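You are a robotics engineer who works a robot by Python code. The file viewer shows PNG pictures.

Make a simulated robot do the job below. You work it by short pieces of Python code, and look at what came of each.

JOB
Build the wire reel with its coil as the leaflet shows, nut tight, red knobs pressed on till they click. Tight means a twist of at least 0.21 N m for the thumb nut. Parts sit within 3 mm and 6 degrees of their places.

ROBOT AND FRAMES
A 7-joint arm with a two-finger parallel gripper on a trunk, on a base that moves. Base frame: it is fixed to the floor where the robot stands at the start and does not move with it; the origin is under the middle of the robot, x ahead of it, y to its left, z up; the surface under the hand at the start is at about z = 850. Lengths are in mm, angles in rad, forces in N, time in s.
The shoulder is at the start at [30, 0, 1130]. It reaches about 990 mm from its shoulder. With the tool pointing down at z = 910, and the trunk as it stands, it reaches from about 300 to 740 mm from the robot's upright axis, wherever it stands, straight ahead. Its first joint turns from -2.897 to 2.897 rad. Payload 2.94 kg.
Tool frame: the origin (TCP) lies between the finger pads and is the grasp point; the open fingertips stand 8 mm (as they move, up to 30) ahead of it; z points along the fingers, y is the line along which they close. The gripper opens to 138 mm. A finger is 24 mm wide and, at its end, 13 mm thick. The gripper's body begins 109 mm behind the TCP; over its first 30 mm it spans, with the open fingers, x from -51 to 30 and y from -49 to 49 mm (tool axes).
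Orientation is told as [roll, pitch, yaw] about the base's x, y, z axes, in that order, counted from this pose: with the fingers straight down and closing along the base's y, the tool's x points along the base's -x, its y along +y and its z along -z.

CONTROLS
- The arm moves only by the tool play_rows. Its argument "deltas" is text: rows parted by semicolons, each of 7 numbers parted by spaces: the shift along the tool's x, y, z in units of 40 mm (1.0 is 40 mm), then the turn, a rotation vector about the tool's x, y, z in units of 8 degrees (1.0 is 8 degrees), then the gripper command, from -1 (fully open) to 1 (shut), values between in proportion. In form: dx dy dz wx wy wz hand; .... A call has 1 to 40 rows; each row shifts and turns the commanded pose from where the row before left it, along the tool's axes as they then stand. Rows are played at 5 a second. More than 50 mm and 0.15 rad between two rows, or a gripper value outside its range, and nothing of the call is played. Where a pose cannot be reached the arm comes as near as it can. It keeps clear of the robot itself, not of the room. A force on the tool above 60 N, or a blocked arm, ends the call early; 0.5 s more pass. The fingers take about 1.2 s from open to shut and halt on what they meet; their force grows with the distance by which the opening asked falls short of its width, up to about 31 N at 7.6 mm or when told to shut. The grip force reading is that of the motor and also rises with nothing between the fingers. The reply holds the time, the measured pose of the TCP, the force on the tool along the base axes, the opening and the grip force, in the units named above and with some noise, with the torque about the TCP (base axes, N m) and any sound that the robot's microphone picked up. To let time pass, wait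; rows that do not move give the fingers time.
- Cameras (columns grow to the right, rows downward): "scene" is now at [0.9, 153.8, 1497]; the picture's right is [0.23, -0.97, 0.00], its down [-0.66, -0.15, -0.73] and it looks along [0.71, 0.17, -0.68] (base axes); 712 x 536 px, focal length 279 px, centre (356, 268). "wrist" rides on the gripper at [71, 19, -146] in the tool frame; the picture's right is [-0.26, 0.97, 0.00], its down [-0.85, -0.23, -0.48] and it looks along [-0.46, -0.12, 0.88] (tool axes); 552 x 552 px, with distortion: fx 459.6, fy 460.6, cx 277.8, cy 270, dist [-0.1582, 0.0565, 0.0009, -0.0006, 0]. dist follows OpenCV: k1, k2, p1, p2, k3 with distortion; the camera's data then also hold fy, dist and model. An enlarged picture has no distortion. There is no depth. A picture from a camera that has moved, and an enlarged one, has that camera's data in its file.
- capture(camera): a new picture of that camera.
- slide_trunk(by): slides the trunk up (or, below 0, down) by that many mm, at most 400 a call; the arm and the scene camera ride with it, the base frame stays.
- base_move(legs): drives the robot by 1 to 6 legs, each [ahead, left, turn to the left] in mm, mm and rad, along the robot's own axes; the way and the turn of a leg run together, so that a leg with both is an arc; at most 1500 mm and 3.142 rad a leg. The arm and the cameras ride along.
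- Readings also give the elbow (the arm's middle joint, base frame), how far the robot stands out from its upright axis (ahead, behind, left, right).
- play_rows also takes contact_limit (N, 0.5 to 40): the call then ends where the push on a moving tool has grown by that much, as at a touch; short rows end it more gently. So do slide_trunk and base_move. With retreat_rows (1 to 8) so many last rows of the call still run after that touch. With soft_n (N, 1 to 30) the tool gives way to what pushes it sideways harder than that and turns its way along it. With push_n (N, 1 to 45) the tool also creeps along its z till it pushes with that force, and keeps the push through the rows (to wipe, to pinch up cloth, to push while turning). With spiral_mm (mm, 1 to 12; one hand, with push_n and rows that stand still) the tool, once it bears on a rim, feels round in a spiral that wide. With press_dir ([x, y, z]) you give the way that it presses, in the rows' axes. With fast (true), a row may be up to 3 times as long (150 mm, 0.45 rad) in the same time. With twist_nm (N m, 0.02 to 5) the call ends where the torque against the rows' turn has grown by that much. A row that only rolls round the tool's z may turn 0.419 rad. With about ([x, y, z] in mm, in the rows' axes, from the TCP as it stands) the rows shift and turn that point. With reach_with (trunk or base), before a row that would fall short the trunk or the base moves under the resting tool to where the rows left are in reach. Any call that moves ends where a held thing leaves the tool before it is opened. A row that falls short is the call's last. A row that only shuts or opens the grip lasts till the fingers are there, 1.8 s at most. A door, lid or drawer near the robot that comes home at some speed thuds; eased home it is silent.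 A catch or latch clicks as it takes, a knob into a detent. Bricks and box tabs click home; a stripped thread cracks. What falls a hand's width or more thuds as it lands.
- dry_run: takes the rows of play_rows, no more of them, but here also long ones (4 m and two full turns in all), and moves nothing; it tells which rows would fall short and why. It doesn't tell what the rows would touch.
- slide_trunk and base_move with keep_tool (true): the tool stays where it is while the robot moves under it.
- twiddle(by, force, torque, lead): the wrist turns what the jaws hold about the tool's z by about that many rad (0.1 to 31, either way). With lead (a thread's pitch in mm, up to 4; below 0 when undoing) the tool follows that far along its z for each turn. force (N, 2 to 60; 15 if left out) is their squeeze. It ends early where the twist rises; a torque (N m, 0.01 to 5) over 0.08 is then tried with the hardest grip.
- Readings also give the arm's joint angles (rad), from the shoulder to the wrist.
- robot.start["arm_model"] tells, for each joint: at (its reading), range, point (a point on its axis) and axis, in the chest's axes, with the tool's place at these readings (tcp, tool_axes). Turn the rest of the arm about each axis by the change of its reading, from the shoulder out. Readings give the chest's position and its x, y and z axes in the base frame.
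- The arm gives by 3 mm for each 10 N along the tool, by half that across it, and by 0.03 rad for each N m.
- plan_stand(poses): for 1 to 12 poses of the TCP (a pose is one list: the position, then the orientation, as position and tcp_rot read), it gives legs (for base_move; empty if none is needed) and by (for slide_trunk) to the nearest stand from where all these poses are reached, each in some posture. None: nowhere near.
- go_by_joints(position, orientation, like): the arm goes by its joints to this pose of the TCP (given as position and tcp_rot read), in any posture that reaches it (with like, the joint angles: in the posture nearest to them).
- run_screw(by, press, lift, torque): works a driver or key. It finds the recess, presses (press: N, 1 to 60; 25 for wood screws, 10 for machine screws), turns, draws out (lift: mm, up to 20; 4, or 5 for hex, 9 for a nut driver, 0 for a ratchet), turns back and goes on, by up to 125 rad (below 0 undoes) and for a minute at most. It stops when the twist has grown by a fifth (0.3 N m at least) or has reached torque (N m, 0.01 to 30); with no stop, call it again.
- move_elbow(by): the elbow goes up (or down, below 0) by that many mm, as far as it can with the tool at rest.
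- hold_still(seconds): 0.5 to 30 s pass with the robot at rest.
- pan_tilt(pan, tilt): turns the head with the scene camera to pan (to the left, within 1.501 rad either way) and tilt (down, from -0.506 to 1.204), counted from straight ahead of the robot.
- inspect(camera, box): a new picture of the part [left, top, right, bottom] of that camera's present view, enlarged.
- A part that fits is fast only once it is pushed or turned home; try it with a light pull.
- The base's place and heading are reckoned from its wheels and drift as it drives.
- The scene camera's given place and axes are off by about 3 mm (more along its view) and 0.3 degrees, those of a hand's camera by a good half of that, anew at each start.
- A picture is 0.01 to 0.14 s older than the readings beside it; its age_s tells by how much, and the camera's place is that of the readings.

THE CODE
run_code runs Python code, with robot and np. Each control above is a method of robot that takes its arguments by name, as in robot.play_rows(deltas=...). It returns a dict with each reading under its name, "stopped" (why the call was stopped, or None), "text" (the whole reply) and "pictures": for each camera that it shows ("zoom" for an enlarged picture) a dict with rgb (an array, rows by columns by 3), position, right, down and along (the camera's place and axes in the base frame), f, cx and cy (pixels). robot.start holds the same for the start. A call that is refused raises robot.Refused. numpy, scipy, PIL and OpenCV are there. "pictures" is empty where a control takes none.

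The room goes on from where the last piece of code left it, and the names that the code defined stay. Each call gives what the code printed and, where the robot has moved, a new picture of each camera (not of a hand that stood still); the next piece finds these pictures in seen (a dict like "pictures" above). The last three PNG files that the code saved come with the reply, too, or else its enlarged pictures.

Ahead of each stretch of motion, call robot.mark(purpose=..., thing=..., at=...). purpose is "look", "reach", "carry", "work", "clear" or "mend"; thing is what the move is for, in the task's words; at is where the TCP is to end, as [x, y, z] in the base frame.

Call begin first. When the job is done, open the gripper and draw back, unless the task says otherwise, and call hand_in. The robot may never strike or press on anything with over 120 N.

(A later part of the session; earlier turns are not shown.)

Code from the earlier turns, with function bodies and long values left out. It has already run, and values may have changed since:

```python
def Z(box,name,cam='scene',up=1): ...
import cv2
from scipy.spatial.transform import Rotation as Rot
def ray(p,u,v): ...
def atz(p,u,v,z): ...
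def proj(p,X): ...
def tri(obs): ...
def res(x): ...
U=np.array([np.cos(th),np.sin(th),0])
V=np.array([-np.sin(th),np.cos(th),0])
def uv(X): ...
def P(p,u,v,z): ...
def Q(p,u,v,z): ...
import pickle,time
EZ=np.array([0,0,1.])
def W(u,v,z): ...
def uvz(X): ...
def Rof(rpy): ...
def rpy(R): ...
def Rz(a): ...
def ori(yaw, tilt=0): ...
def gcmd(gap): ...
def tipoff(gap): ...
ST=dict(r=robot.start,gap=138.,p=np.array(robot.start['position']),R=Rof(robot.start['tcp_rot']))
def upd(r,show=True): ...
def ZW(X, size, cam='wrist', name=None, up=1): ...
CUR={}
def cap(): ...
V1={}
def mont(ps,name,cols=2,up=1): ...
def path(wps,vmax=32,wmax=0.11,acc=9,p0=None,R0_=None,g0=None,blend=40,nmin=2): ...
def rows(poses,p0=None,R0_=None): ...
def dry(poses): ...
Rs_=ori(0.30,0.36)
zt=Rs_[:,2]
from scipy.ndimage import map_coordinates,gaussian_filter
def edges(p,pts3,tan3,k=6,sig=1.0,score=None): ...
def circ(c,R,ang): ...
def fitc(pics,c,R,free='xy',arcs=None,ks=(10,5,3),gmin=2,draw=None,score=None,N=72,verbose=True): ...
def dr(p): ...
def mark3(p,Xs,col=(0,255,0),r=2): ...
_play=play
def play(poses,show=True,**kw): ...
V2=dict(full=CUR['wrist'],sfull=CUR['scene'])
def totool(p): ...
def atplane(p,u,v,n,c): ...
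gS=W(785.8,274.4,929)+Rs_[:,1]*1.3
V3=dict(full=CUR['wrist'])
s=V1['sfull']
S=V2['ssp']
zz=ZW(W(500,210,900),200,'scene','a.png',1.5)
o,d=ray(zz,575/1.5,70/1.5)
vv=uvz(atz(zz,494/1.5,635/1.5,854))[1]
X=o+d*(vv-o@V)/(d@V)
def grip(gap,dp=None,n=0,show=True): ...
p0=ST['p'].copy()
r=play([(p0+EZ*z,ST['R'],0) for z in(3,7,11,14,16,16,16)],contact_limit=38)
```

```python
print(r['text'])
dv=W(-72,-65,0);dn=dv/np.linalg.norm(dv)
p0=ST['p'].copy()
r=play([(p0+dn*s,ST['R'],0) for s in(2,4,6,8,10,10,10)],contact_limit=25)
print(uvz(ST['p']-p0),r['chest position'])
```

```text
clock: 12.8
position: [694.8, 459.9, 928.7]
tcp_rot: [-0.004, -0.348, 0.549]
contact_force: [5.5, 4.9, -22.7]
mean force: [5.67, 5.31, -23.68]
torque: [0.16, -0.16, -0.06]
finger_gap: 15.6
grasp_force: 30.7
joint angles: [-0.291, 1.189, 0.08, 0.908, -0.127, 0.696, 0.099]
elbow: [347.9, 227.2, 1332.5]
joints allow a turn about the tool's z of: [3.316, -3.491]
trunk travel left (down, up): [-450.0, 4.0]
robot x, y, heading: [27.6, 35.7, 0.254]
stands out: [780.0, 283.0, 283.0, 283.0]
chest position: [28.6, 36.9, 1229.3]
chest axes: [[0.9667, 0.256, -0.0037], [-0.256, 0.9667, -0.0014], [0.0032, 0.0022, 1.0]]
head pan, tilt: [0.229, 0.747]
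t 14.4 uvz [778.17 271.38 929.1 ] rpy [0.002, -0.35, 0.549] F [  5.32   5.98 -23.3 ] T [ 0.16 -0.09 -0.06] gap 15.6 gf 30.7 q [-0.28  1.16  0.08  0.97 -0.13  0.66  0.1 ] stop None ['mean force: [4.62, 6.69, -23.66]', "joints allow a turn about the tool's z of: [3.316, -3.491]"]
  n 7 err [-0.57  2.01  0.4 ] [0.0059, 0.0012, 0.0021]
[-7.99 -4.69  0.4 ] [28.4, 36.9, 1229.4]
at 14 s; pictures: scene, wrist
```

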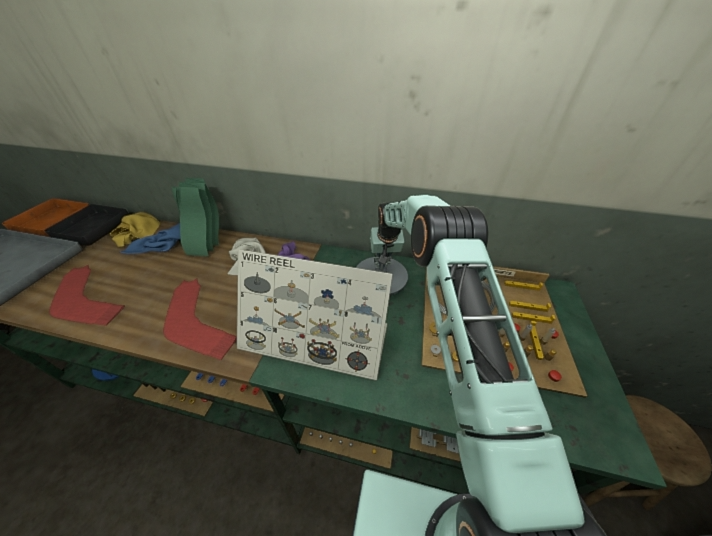

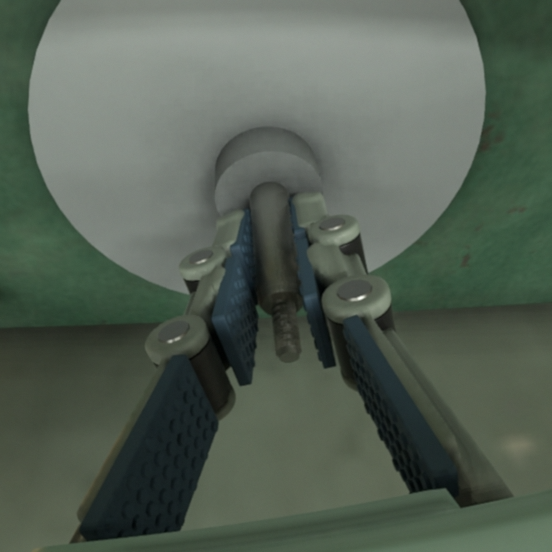

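```python
tg=W(712,212.5,ST['p'][2])
ps_=path([(tg,None,0)],vmax=9,acc=3)
ps_+=[(tg-EZ*z,ST['R'],0) for z in(4,9,13,16,16,16)]
r=play(ps_)
mont([ZW(W(690,200,880),140,'scene')],'a.png',1,1.5)
```

```text
t 18.1 uvz [713.22 214.22 930.3 ] rpy [0.003, -0.361, 0.546] F [1.49 5.91 1.6 ] T [ 0.03  0.05 -0.01] gap 15.6 gf 31.0 q [-0.21  0.95  0.09  1.43 -0.13  0.41  0.07] stop None ['mean force: [-0.56, 5.47, 3.12]', "joints allow a turn about the tool's z of: [3.84, -3.665]"]
  n 18 err [ 1.22  1.72 17.2 ] [0.0065, -0.0089, -0.0027]
at 18 s; pictures: scene, wrist, a.png
```

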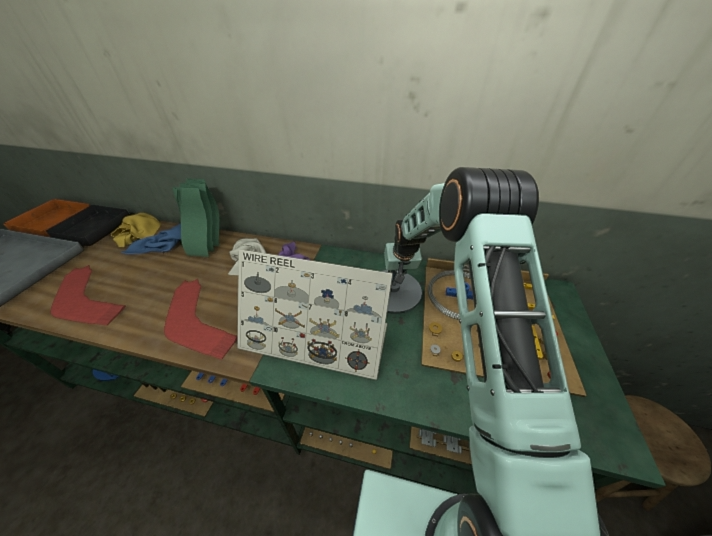

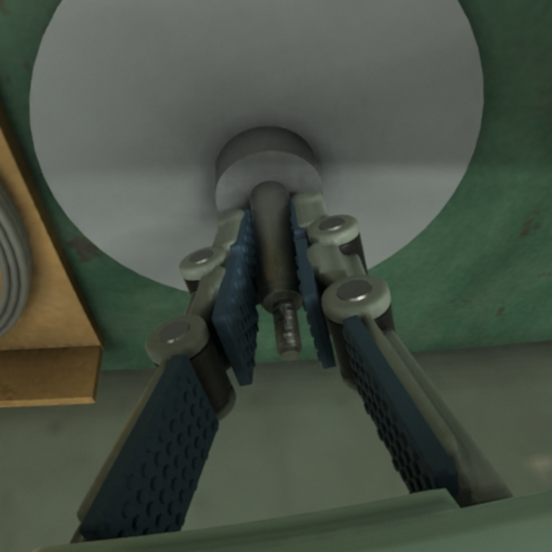

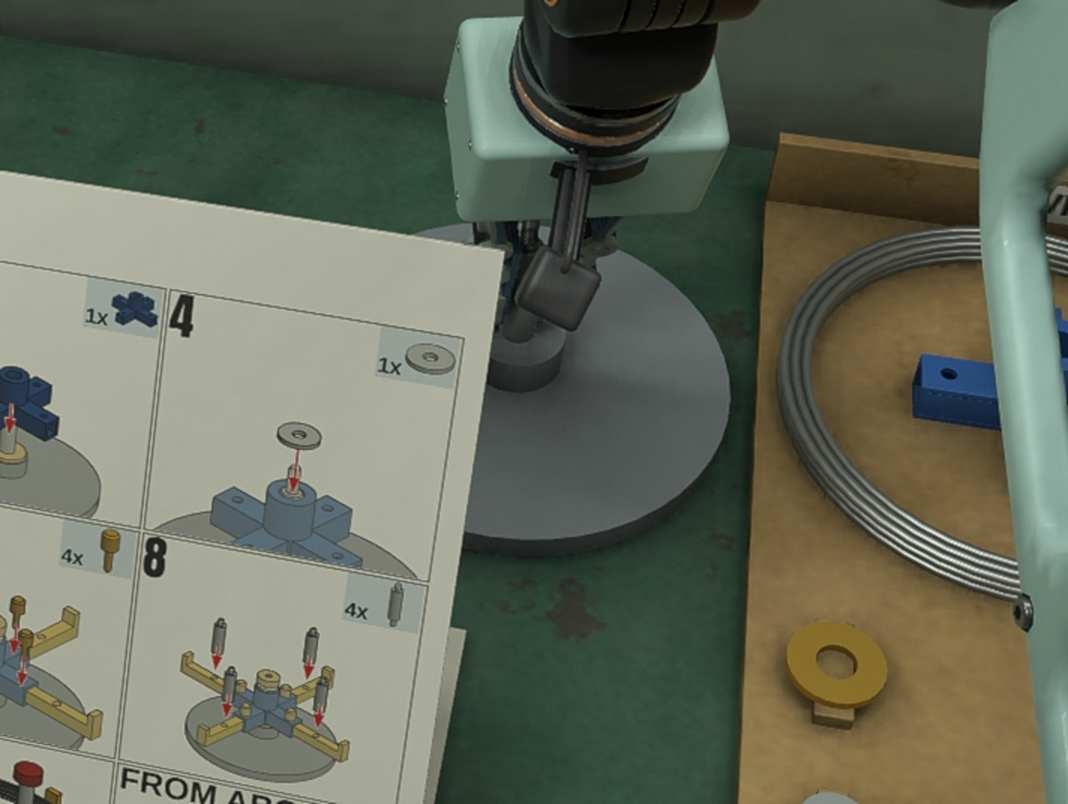

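```python
V4=dict(full=CUR['wrist']);V4['boss']=ZW(W(713,213,897),130);V4['tip']=ZW(W(713,213,962),92)
V4['ss']=ZW(W(715,205,900),119,'scene');V4['sw']=ZW(W(550,50,875),119,'scene')
print(fitc(V4['full'],(711,212,870),99.5,'xyr',ks=(6,3,2)))
robot.mark(purpose='clear',thing='stand',at=(ST['p']-zt*75).tolist())
r=grip(45)
wb=W(579,63,875)
robot.mark(purpose='reach',thing='brass washer',at=(wb+EZ*22).tolist())
p0=ST['p'].copy()
ps_=path([(p0+W(-8,-3,82),ori(0.27,0.25),55),(W(650,115,1015),ori(0.1,0.05),64),(wb+EZ*85,ori(0.034),64)],vmax=28,acc=8,blend=30)
r=play(ps_)
V5=dict(full=CUR['wrist']);V5['w']=ZW(wb,150)
mont([V4['boss'],V4['tip'],V5['w']],'a.png',3)
```

```text
fit [711.57 213.84 870.    98.98] med res 0.11 n 43
[711.57 213.84 870.    98.98]
t 19.3 uvz [712.74 214.34 929.7 ] rpy [0.003, -0.361, 0.546] F [ 0.7   0.34 -0.4 ] T [ 0.02 -0.04 -0.02] gap 45.3 gf 0.0 q [-0.21  0.95  0.08  1.43 -0.13  0.41  0.07] stop None ['mean force: [-0.5, 0.09, 0.2]', "joints allow a turn about the tool's z of: [3.84, -3.665]"]
  n 1 err [-0.48  0.12 -0.6 ] [0.0, 0.0, 0.0]
t 22.6 uvz [576.39  60.1  959.1 ] rpy [-0.008, 0.004, 0.279] F [-0.22  0.36  0.2 ] T [ 0.02 -0.    0.01] gap 64.4 gf 0.0 q [-0.03  0.72  0.03  1.72 -0.04  0.7   0.07] stop None ["joints allow a turn about the tool's z of: [3.665, -3.84]"]
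  n 14 err [-2.61 -2.9  -0.9 ] [-0.0088, 0.0016, -0.002]
at 23 s; pictures: scene, wrist, a.png
```

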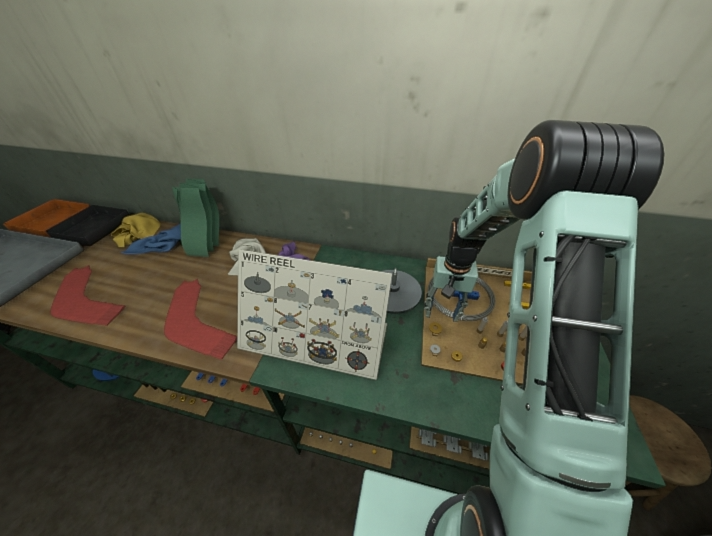

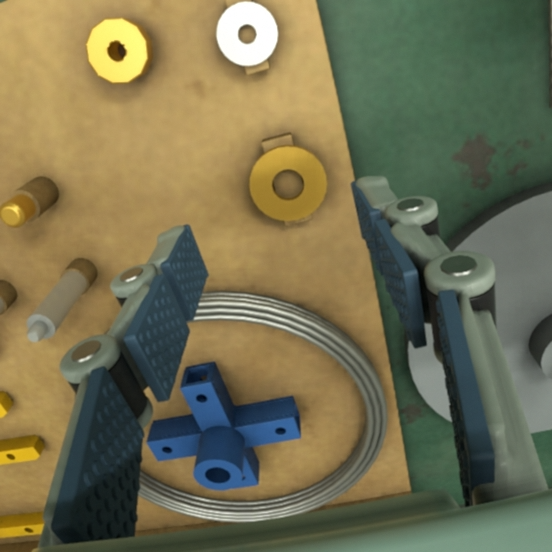

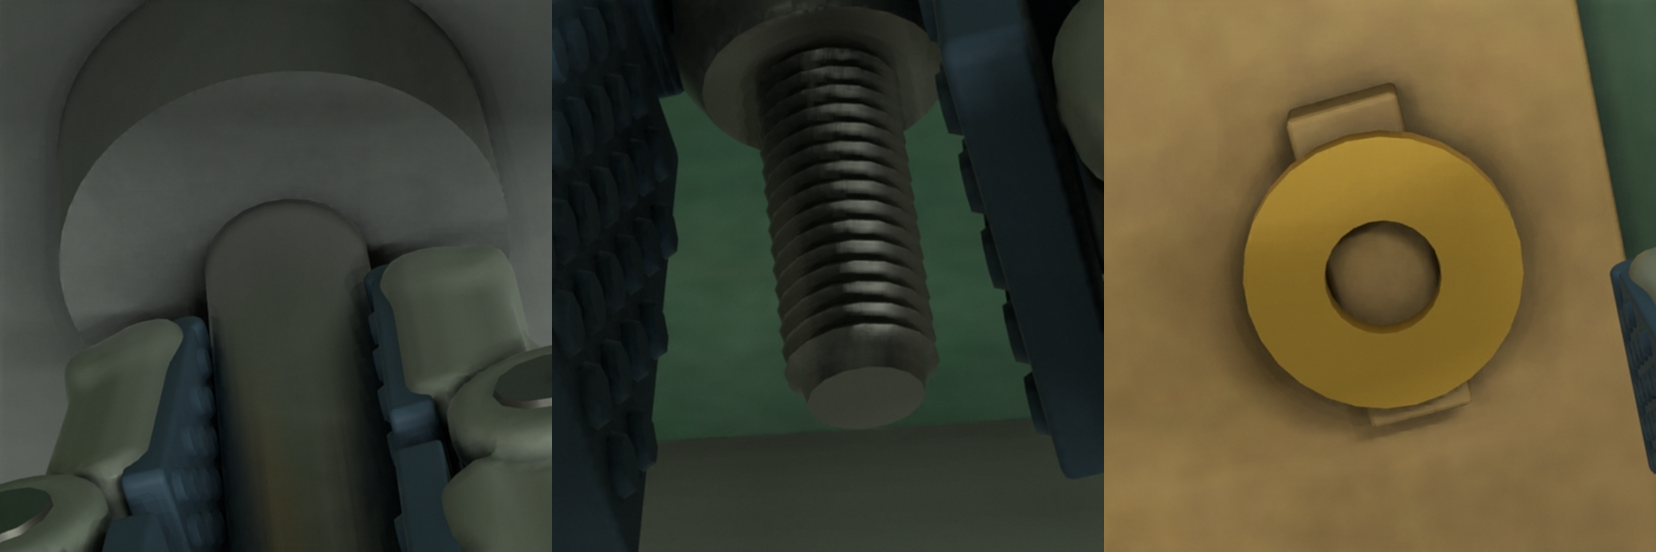

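```python
V5['nut']=ZW(W(497,1,880),100);V5['sw']=ZW(W(503,62,875),100);V5['hub']=ZW(W(738,-22,895),170);V5['pin']=ZW(W(556,-74,905),92);V5['post']=ZW(W(609,-73,930),92)
V5['coil']=ZW(W(738,-22,875),330)
mont([V5[k] for k in('nut','sw','hub','pin','post','coil')],'a.png',3)
print('steel washer',[uvz(X) if i==0 else X for i,X in enumerate(tri([(V1['nutw'],984-552,237),(V5['full'],247,34)]))])
print('nut',[uvz(X) if i==0 else X for i,X in enumerate(tri([(V1['nutw'],733-552,272),(V5['full'],117,50)]))])
print('hub',[uvz(X) if i==0 else X for i,X in enumerate(tri([(V1['hub'],345,326),(V5['full'],218,474)]))])
```

```text
steel washer [array([502.48,  61.17, 877.29]), [0.2928764305845217, 0.29287643058461926]]
nut [array([494.11,   1.18, 881.54]), [0.6154195132071385, 0.6154195132070007]]
hub [array([743.98, -20.68, 914.39]), [0.5852573866230751, 0.585257386623321]]
at 23 s; pictures: a.png
```

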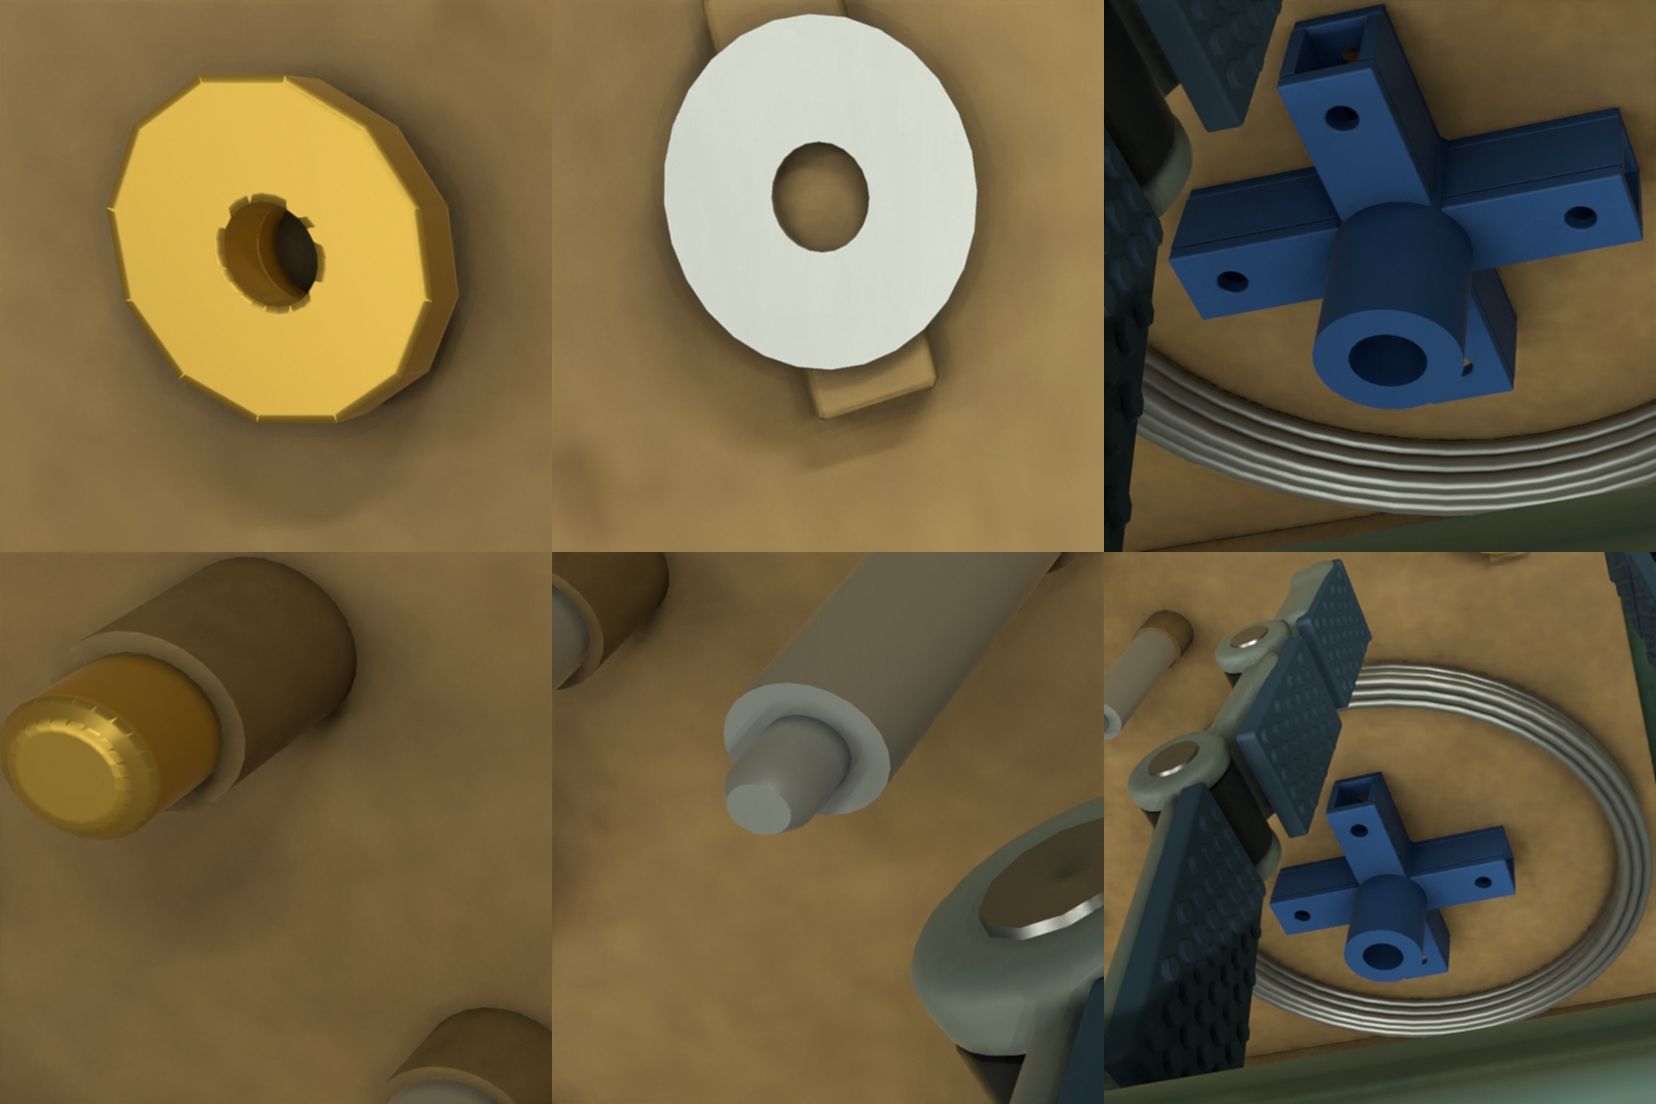

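```python
for Vx in(V1,V2,V3,V4,V5):
    t=totool(Vx['full']);print(t['position'],np.round(t['along'],4).tolist(),np.round(t['right'],4).tolist())
for k in V5: print(k,V5[k]['position'],np.round(V5[k]['along'],5).tolist())
x=fitc([V1['nutw'],V5['sw']],(502.5,61.2,877.3),15,'xyzr',draw=1)
x=fitc([V1['nutw'],V5['sw']],x[:3],4.6,'xyzr',draw=1)
xw=fitc(V5['w'],(578,62.5,877),21.5,'xyr',draw=1,arcs=(-100,100))
xw2=fitc(V5['w'],xw[:3],8.8,'xyr',draw=1,arcs=(0,360))
x=fitc([V1['hub'],V5['hub']],(744,-20.7,914.4),8.7,'xyzr',draw=1)
x=fitc([V1['hub'],V5['hub']],x[:3],17,'xyzr',draw=1)
mont([dr(V5['w']),dr(V5['sw']),dr(V5['hub']),dr(V1['hub'])],'a.png')
```

```text
[  71.97   18.23 -147.43] [-0.4604, -0.125, 0.8788] [-0.2621, 0.9651, -0.0001]
[  72.11   18.85 -145.02] [-0.4607, -0.1244, 0.8788] [-0.2608, 0.9653, 0.0]
[  72.81   18.2  -146.62] [-0.4606, -0.1229, 0.8791] [-0.2615, 0.9653, -0.0021]
[  72.59   19.44 -145.36] [-0.4601, -0.1239, 0.8791] [-0.2629, 0.9648, -0.0016]
[  70.92   18.04 -147.07] [-0.4588, -0.1237, 0.8799] [-0.2609, 0.9653, -0.0003]
full [ 471.3  198.3 1106.3] [0.4737, -0.0003, -0.8807]
w [ 471.3  198.3 1106.3] [0.4737, -0.0003, -0.8807]
nut [ 471.3  198.3 1106.3] [0.4737, -0.0003, -0.8807]
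sw [ 471.3  198.3 1106.3] [0.4737, -0.0003, -0.8807]
hub [ 471.3  198.3 1106.3] [0.4737, -0.0003, -0.8807]
pin [ 471.3  198.3 1106.3] [0.4737, -0.0003, -0.8807]
post [ 471.3  198.3 1106.3] [0.4737, -0.0003, -0.8807]
coil [ 471.3  198.3 1106.3] [0.4737, -0.0003, -0.8807]
fit [503.33  61.62 876.14  14.01] med res 0.1 n 91
fit [502.9   61.08 877.36   4.29] med res 0.1 n 97
fit [577.05  62.17 877.    21.37] med res 0.54 n 56
fit [577.63  63.45 877.     8.34] med res 0.13 n 71
fit [743.34 -20.95 915.26   8.27] med res 0.31 n 144
fit [743.42 -20.89 915.24  15.99] med res 0.51 n 133
at 23 s; pictures: a.png
```

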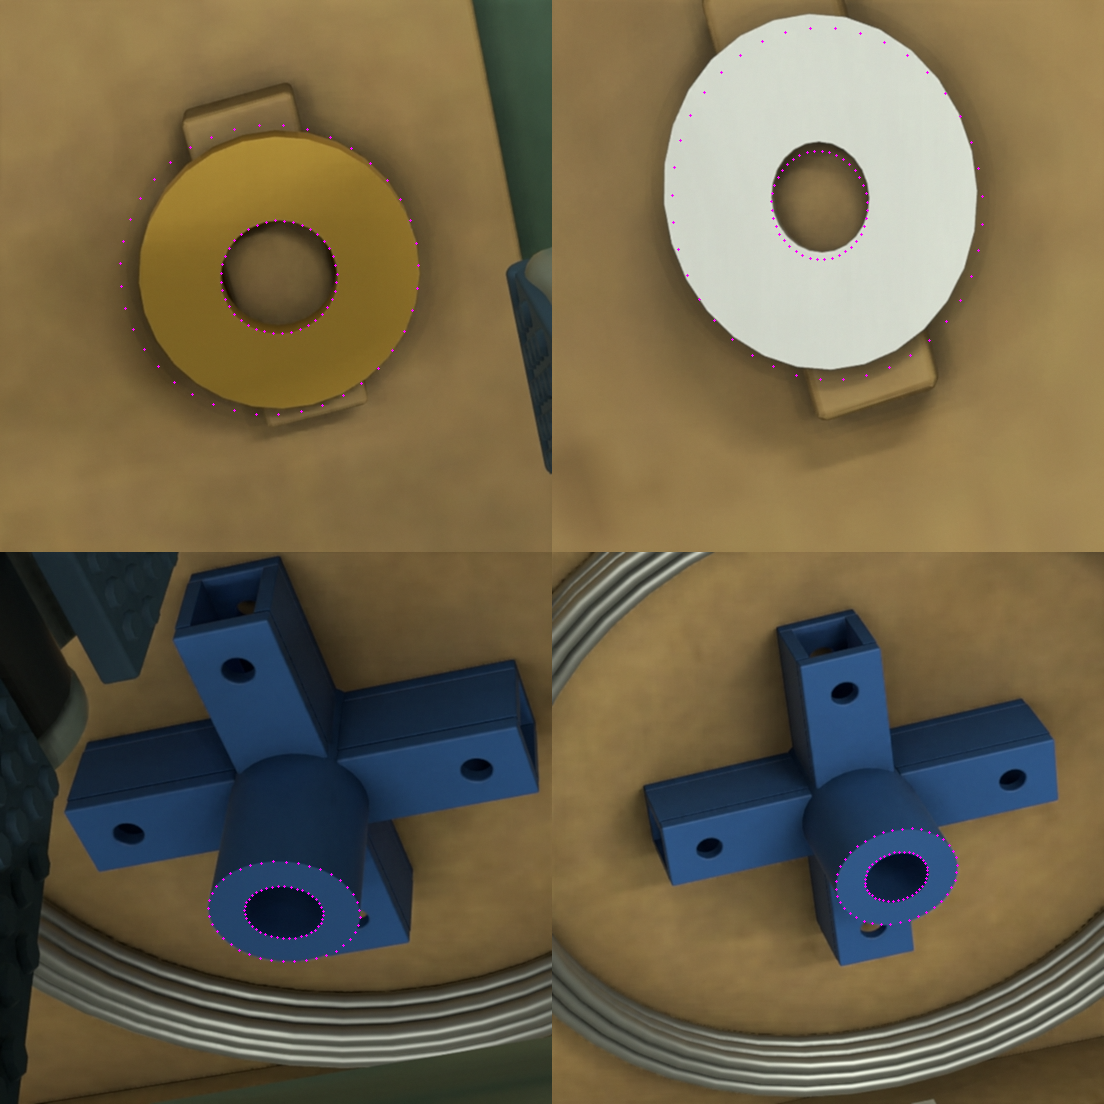

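```python
def ortho(p,c,half,res=0.1):
    n=int(half/res);s=np.arange(-n,n+1)*res
    du,dv=np.meshgrid(-s,-s,indexing='ij')
    X=W(*c)+du.reshape(-1,1)*U+dv.reshape(-1,1)*V
    q=proj(p,X).astype(np.float32).reshape(2*n+1,2*n+1,2)
    return cv2.remap(p['rgb'],q[...,0],q[...,1],cv2.INTER_CUBIC,borderMode=cv2.BORDER_REPLICATE)
def findc(p,c,R,dxy=4,dR=1.0,arc=(0,360),res=None,draw=1,verbose=True,score=None,free='xyr'):
    res=res or max(0.1,R/150)
    half=R+dR+dxy+1;I=gaussian_filter(ortho(p,c,half,res).astype(np.float32),(1.2,1.2,0))
    if score is not None: I=(I@np.array(score,np.float32))[...,None]
    gu=-np.gradient(I,axis=0);gv=-np.gradient(I,axis=1);n=(I.shape[0]-1)//2;m=int(dxy/res)
    ang=np.radians(np.linspace(*arc,60,endpoint=False));best=(-1,)
    G=[np.sqrt(np.minimum(np.linalg.norm(gu*np.cos(a)+gv*np.sin(a),axis=2),8)) for a in ang]
    for r_ in np.arange(R-dR,R+dR+1e-6,res):
        A=0
        for a,g in zip(ang,G):
            i=n-int(round(r_*np.cos(a)/res));j=n-int(round(r_*np.sin(a)/res));A=A+g[i-m:i+m+1,j-m:j+m+1]
        i,j=np.unravel_index(np.argmax(A),A.shape)
        if A[i,j]>best[0]: best=(A[i,j],c[0]-(i-m)*res,c[1]-(j-m)*res,r_)
    return fitc(p,(best[1],best[2],c[2]),best[3],free,arcs=arc,ks=(3.5,2.5),gmin=1,draw=draw,verbose=verbose,score=score)
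for Vx in(V1,V5):
    for p in Vx.values(): p.pop('dr',None)
OBS=[]
def ob(view,name,p,c,R,**kw):
    print(view,name,end=' ');x=findc(p,c,R,**kw);OBS.append((view,name,p,x));return x
ob('1','swo',V1['nutw'],(503,61.5,877),14);ob('5','swo',V5['sw'],(503,61.5,877),14)
ob('1','swi',V1['nutw'],(503,61.5,877),4.3,dR=.4);ob('5','swi',V5['sw'],(503,61.5,877),4.3,dR=.4)
ob('5','bwo',V5['w'],(577.6,63.5,877),20,arc=(-100,100));ob('5','bwi',V5['w'],(577.6,63.5,877),8.3,dR=.4)
for vw,p in(('1',V1['hub']),('5',V5['hub'])):
    ob(vw,'hubo',p,(743.4,-20.9,915),16,dR=.6);ob(vw,'hubi',p,(743.4,-20.9,915),8.3,dR=.4)
for nm,(a,b) in dict(hF=((293,141),(238,118)),hL=((461,228),(477,217)),hR=((158,295),(129,282))).items():
    X=uvz(tri([(V1['hub'],*a),(V5['hub'],*b)])[0]);print(X)
    ob('1',nm,V1['hub'],X,3.5,dR=.5,dxy=1.5);ob('5',nm,V5['hub'],X,3.5,dR=.5,dxy=1.5)
X=uvz(tri([(V1['pL'],1004-552,338),(V5['post'],758-552,808-552)])[0]);print(X)
ob('1','po1',V1['pL'],X,3,dR=.6,dxy=1.5);ob('5','po1',V5['post'],X,3,dR=.6,dxy=1.5)
X=uvz(tri([(V1['pL'],998-552,323),(V5['post'],806-552,749-552)])[0]);print(X)
ob('1','po1s',V1['pL'],X,7.5,dR=.8,dxy=1.5);ob('5','po1s',V5['post'],X,7.5,dR=.8,dxy=1.5)
X=uvz(tri([(V1['pL'],947-552,110),(V5['pin'],67,773-552)])[0]);print(X)
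for i in range(3):
    r=robot.hold_still(seconds=0.5);c=robot.capture(camera='wrist')['pictures']['wrist'];print(r['position'],r['tcp_rot'],c['position'],np.round(c['along'],4).tolist())
mont([dr(V5['w']),dr(V5['sw']),dr(V5['hub']),dr(V5['post'])],'a.png')
```

```text
1 swo fit [503.06  61.23 877.    13.99] med res 0.08 n 72
5 swo fit [502.27  61.28 877.    14.  ] med res 0.23 n 72
1 swi fit [503.05  61.23 877.     4.28] med res 0.03 n 72
5 swi fit [502.27  61.29 877.     4.35] med res 0.1 n 72
5 bwo fit [577.58  63.45 877.    20.06] med res 0.19 n 72
5 bwi fit [577.63  63.46 877.     8.34] med res 0.13 n 72
1 hubo fit [743.9  -20.75 915.    15.97] med res 0.09 n 71
1 hubi fit [743.94 -20.73 915.     8.25] med res 0.05 n 72
5 hubo fit [743.54 -21.08 915.    15.98] med res 0.09 n 64
5 hubi fit [743.59 -21.1  915.     8.28] med res 0.06 n 72
[701.05 -21.99 887.03]
1 hF fit [701.26 -22.08 887.03   3.59] med res 0.09 n 72
5 hF fit [700.67 -22.03 887.03   3.63] med res 0.06 n 72
[742.32  21.34 886.43]
1 hL fit [742.46  21.3  886.43   3.58] med res 0.07 n 72
5 hL fit [741.89  21.11 886.43   3.61] med res 0.12 n 72
[744.14 -62.61 887.04]
1 hR fit [744.39 -62.88 887.04   3.57] med res 0.08 n 72
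5 hR fit [743.77 -62.73 887.04   3.59] med res 0.14 n 72
[604.82 -71.25 933.65]
1 po1 fit [605.13 -70.79 933.65   2.82] med res 0.08 n 72
5 po1 fit [604.79 -71.26 933.65   2.8 ] med res 0.06 n 69
[604.52 -70.64 925.55]
1 po1s fit [604.54 -71.01 925.55   7.47] med res 0.08 n 65
5 po1s fit [604.25 -70.5  925.55   7.45] med res 0.14 n 60
[551.01 -72.28 903.97]
[544.2, 198.7, 958.6] [-0.009, 0.003, 0.281] [ 471.2  197.9 1105.8] [0.4737, -0.0006, -0.8807]
[544.2, 198.7, 958.7] [-0.009, 0.003, 0.281] [ 471.3  198.  1105.8] [0.4738, -0.0006, -0.8806]
[544.2, 198.7, 958.7] [-0.009, 0.003, 0.281] [ 471.3  198.  1105.9] [0.4738, -0.0006, -0.8806]
at 24 s; pictures: scene, wrist, a.png
```

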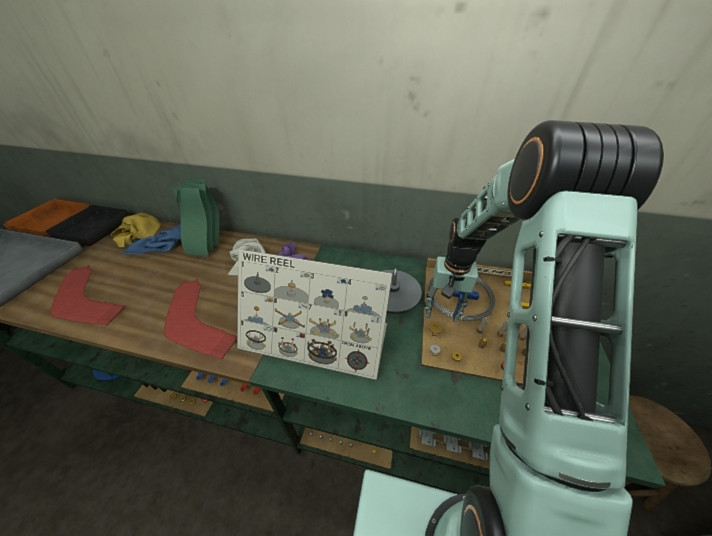

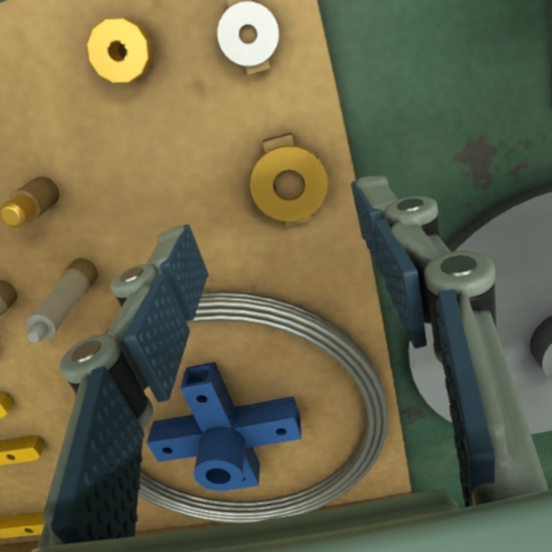

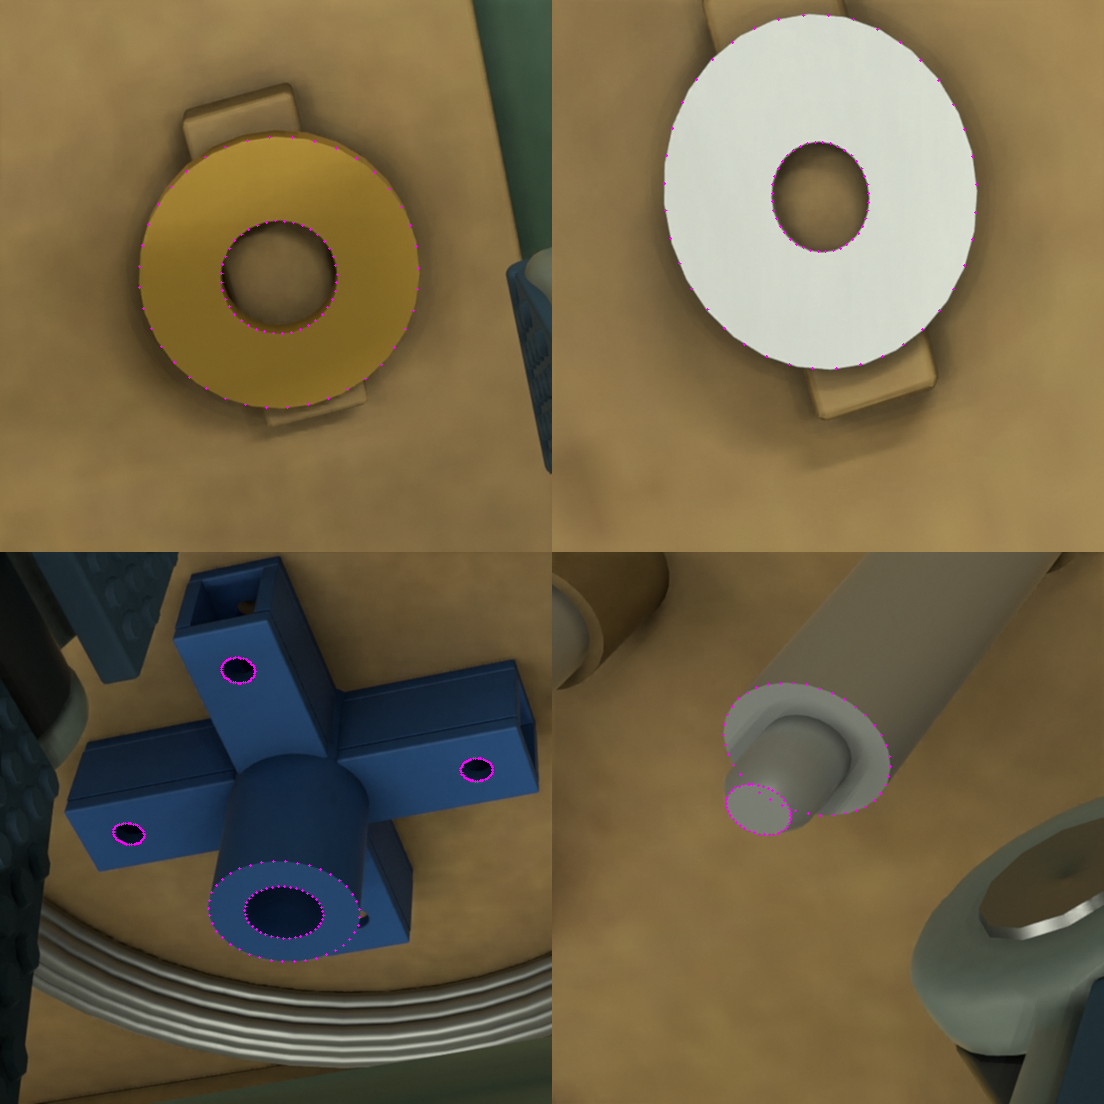

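```python
def camR(p): return np.stack([p['right'],p['down'],p['along']],1)
Rt=Rof(r['tcp_rot']);print(Rt.T@(c['position']-np.array(r['position'])),(Rt.T@camR(c)).round(4).tolist())
MT=Rt.T@(c['position']-np.array(r['position']));
a_=np.arctan2(MT[1],MT[0]);Mr=Rt.T@camR(c);print(a_,np.arctan2(-Mr[0,0],Mr[1,0]),np.arccos(Mr[2,2]),np.hypot(*MT[:2]))
MR=Rot.from_matrix(Mr).as_matrix()
def toolpose(p):
    R=Rot.from_matrix(camR(p)@MR.T).as_matrix();return p['position']-R@MT,R
def cap(wait=0):
    if wait: time.sleep(wait)
    for cn in('wrist','scene'):
        CUR[cn]=robot.capture(camera=cn)['pictures'][cn];CUR[cn]['cam']=cn
    ST['p'],ST['R']=toolpose(CUR['wrist'])
    for cn in CUR: CUR[cn]['tool']=(ST['p'].copy(),ST['R'].copy())
def play(poses,show=True,wait=1.0,**kw):
    r=_play(poses,False,**kw);cap(wait)
    if show:
        extra=[l for l in r['text'].split('\n') if not any(l.startswith(k) for k in('clock','position','tcp_rot','contact_force','torque','finger_gap','grasp_force','joint','elbow','trunk travel','robot x','stands out','chest','head pan','mean force'))]
        F=r.get('mean force',r['contact_force'])
        print('t',r['clock'],'n',len(poses),'uvz',uvz(ST['p']),'err',uvz(ST['p']-poses[-1][0]),np.round(uvz(Rot.from_matrix(ST['R']@poses[-1][1].T).as_rotvec()),4).tolist(),'F',uvz(F),'T',uvz(r['torque']),'gap',r['finger_gap'],'gf',r['grasp_force'],'stop',r['stopped'],extra)
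    return r
cap()
g=W(577.6,64.3,900.5)
robot.mark(purpose='reach',thing='brass washer',at=g.tolist())
r=play(path([(g,ori(0.034),52)],vmax=16,acc=5))
V6=dict(full=CUR['wrist']);V6['w']=ZW(W(577.6,63.5,877),200)
ob('6','bwo',V6['w'],(577.6,63.5,877),20,arc=(-60,60));ob('6','bwi',V6['w'],(577.6,63.5,877),8.3,dR=.4)
V6['s']=ZW(W(577.6,63.5,885),119,'scene')
mont([dr(V6['w']),V6['s']],'a.png')
```

```text
[  70.68   18.22 -147.16] [[-0.2624, -0.8495, -0.4577], [0.9649, -0.2312, -0.1241], [-0.0005, -0.4742, 0.8804]]
0.2523042157435763 0.265513915591684 0.4941271948620139 72.9869479554366
t 25.6 n 6 uvz [578.02  64.5  900.92] err [0.42 0.2  0.42] [0.0013, -0.0028, -0.0001] F [0.41 0.41 0.1 ] T [ 0.01 -0.01 -0.02] gap 52.5 gf 0.1 stop None []
6 bwo fit [577.9   63.47 877.    20.13] med res 0.16 n 72
6 bwi fit [578.01  63.48 877.     8.35] med res 0.1 n 72
at 26 s; pictures: scene, wrist, a.png
```

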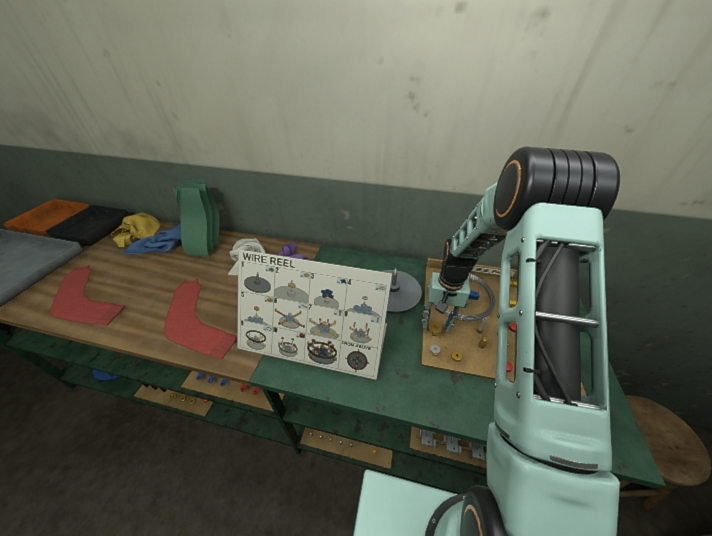

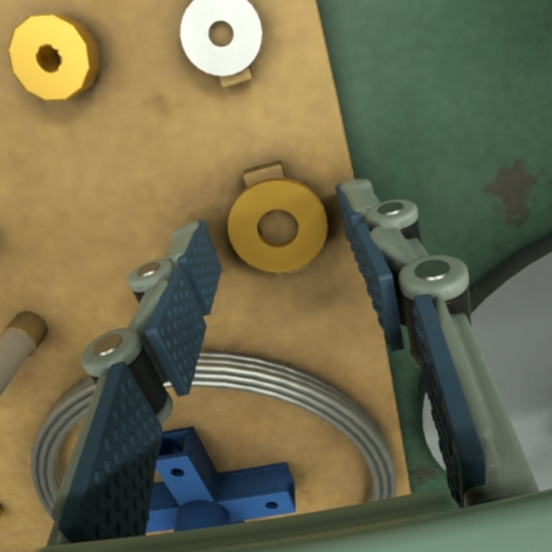

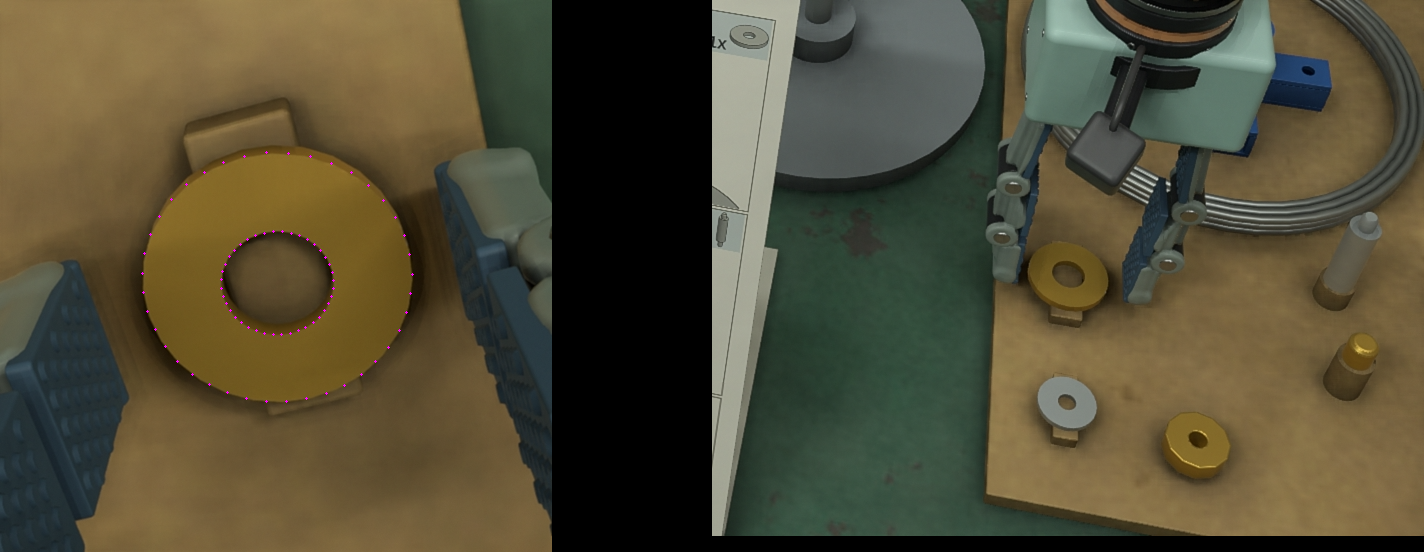

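```python
print(r['position'],ST['p'],r['tcp_rot'],rpy(ST['R']))
a=Z([170,200,262,292],None,'wrist');b=Z([310,160,402,252],None,'wrist');mont([a,b],'a.png',2,1.5)
p=V6['w']
for z in(877,874,871):
    A,B,C=[uvz(atz(p,u,v,z)) for u,v in[(77,262),(128,398),(436,168)]]
    print(z,A,B,C,np.linalg.norm(A-B),np.linalg.norm(A-C))
```

```text
[545.2, 204.1, 901.1] [544.71 203.87 900.92] [0.001, -0.002, 0.28] [ 0.   -0.    0.28]
877 [567.81  35.46 877.  ] [591.57  36.25 877.  ] [565.83  89.68 877.  ] 23.77739500228862 54.25815640574472
874 [568.89  34.67 874.  ] [593.07  35.48 874.  ] [566.88  89.85 874.  ] 24.194786371550666 55.210610877466394
871 [569.96  33.89 871.  ] [594.56  34.71 871.  ] [567.92  90.01 871.  ] 24.612177740812484 56.16306534918809
at 26 s; pictures: a.png
```

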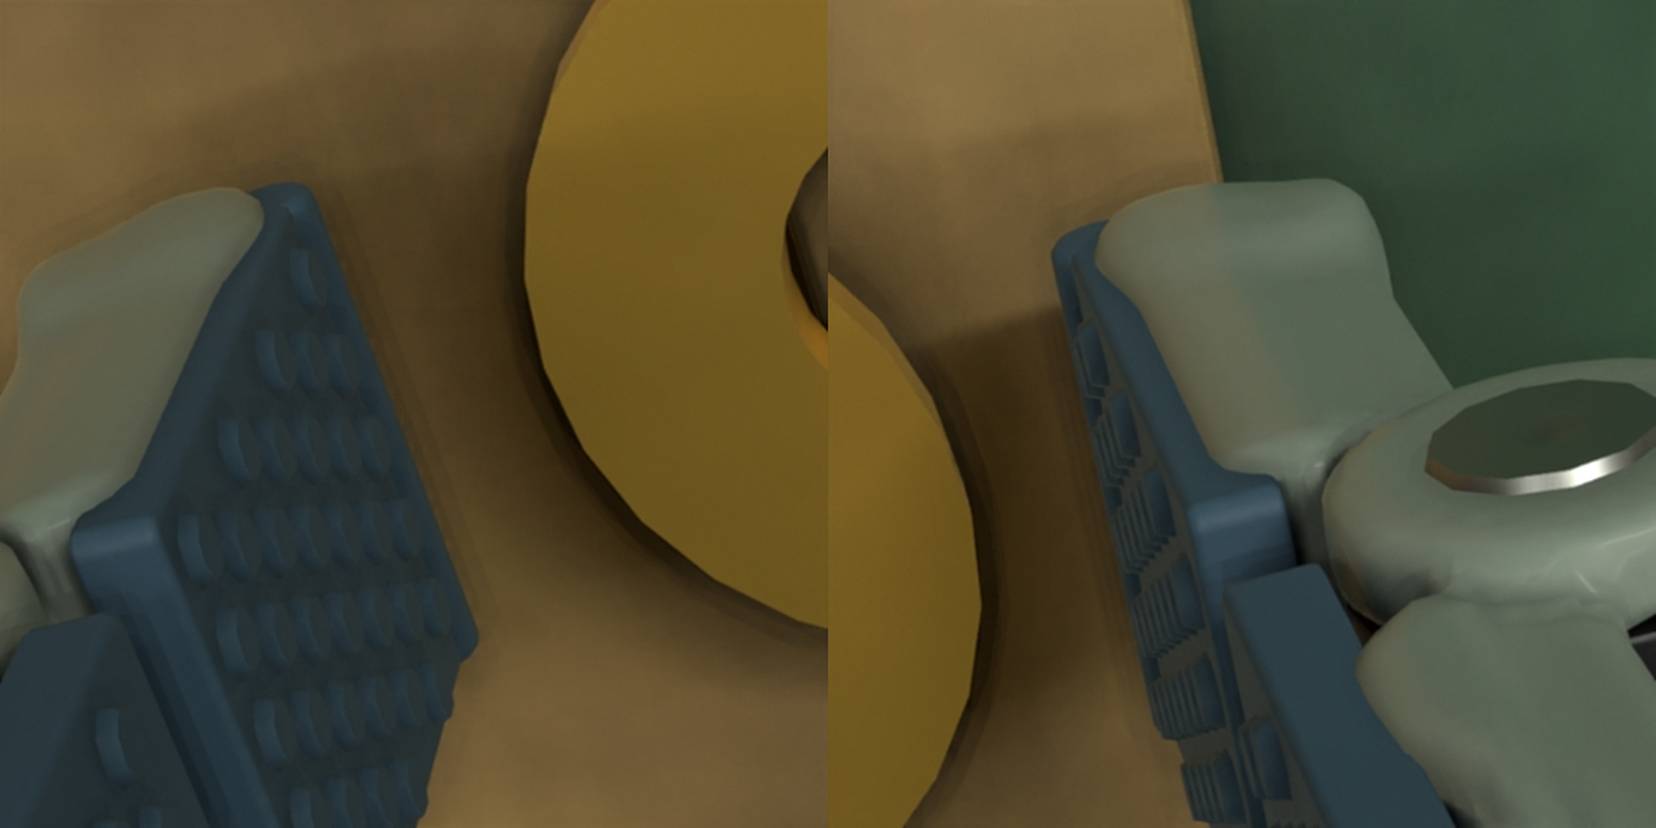

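```python
p0=ST['p'].copy();p1=p0+W(-0.8,0.7,-2.5)
r=play([(p1,ST['R'],48),(p1,ST['R'],33),(p1,ST['R'],33)])
V7=dict(full=CUR['wrist']);V7['w']=ZW(W(577.6,63.5,877),200)
x=ob('7','bwi_h',V7['w'],(577.6,63.5,877),8.3,dR=.4)
def intool(X,p=None):
    t,R=(ST['p'],ST['R']) if p is None else p['tool'];return R.T@(X-t)
print(intool(W(*x[:3])))
mont([dr(V7['w'])],'a.png',1,1.5)
```

```text
t 26.5 n 3 uvz [577.2   65.77 899.22] err [-0.02  0.57  0.8 ] [0.001, -0.0016, 0.0003] F [-0.4   0.35  5.4 ] T [ 0.04 -0.01  0.  ] gap 32.2 gf 0.0 stop None []
7 bwi_h fit [578.05  67.8  877.     8.29] med res 0.15 n 71
[-0.83  1.95 22.23]
at 27 s; pictures: scene, wrist, a.png
```

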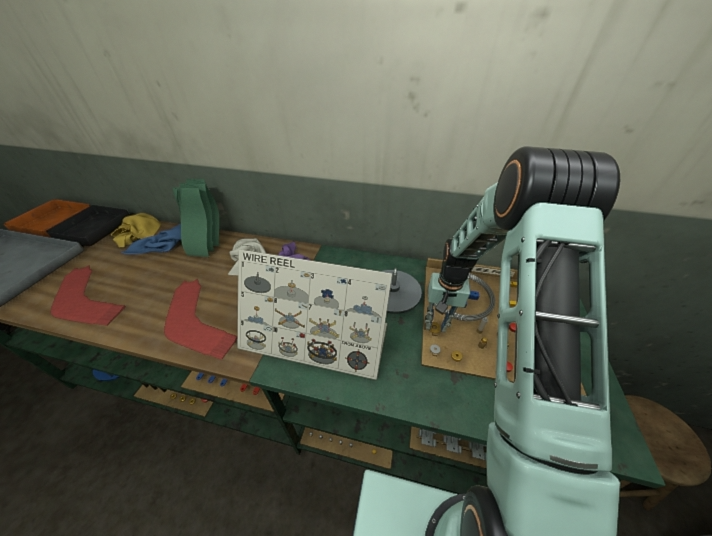

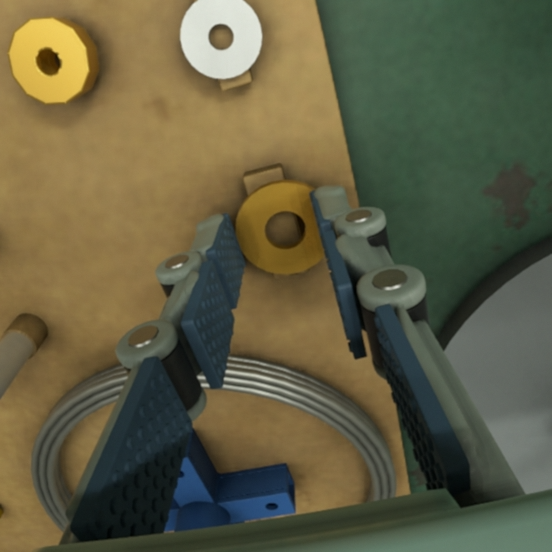

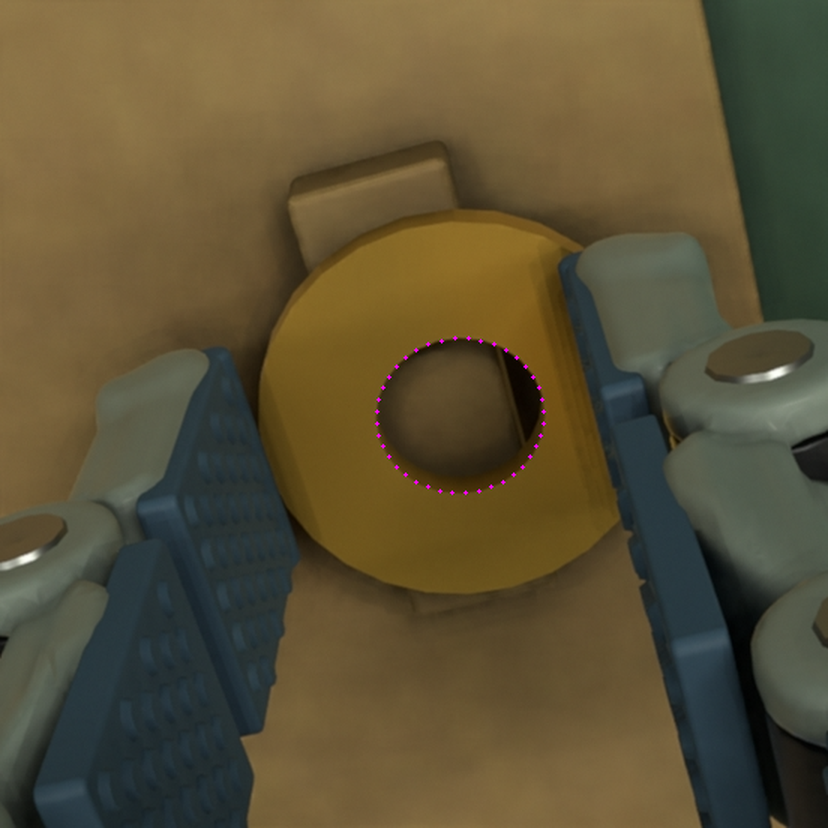

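```python
robot.mark(purpose='mend',thing='brass washer',at=W(577.3,69,893.5).tolist())
p0=ST['p'].copy();R_=ST['R']
r=play([(p0+W(0,0,2),R_,33),(p0+W(0,0,4.5),R_,33),(p0+W(0,1.5,5),R_,44),(p0+W(0,3,4),R_,53),(p0+W(0,3.3,0),R_,53),(p0+W(0,3.3,-4),R_,53),(p0+W(0,3.3,-4.8),R_,53)])
V7=dict(full=CUR['wrist']);V7['w']=ZW(W(577.6,67.5,877),200)
x=findc(V7['w'],(578,67.5,877),8.3,dR=.4)
print(intool(W(*x[:3])))
mont([dr(V7['w']),ZW(W(577.6,63.5,885),60,'scene')],'a.png',2,1.3)
```

```text
t 28.2 n 7 uvz [578.14  68.26 893.57] err [ 0.94 -0.81 -0.85] [-0.0005, 0.0022, -0.0] F [-0.22 -0.05  0.  ] T [ 0.02  0.01 -0.05] gap 52.6 gf 0.1 stop None []
fit [579.22  65.9  877.     8.37] med res 0.1 n 71
[-0.97 -2.42 16.57]
at 28 s; pictures: scene, wrist, a.png
```

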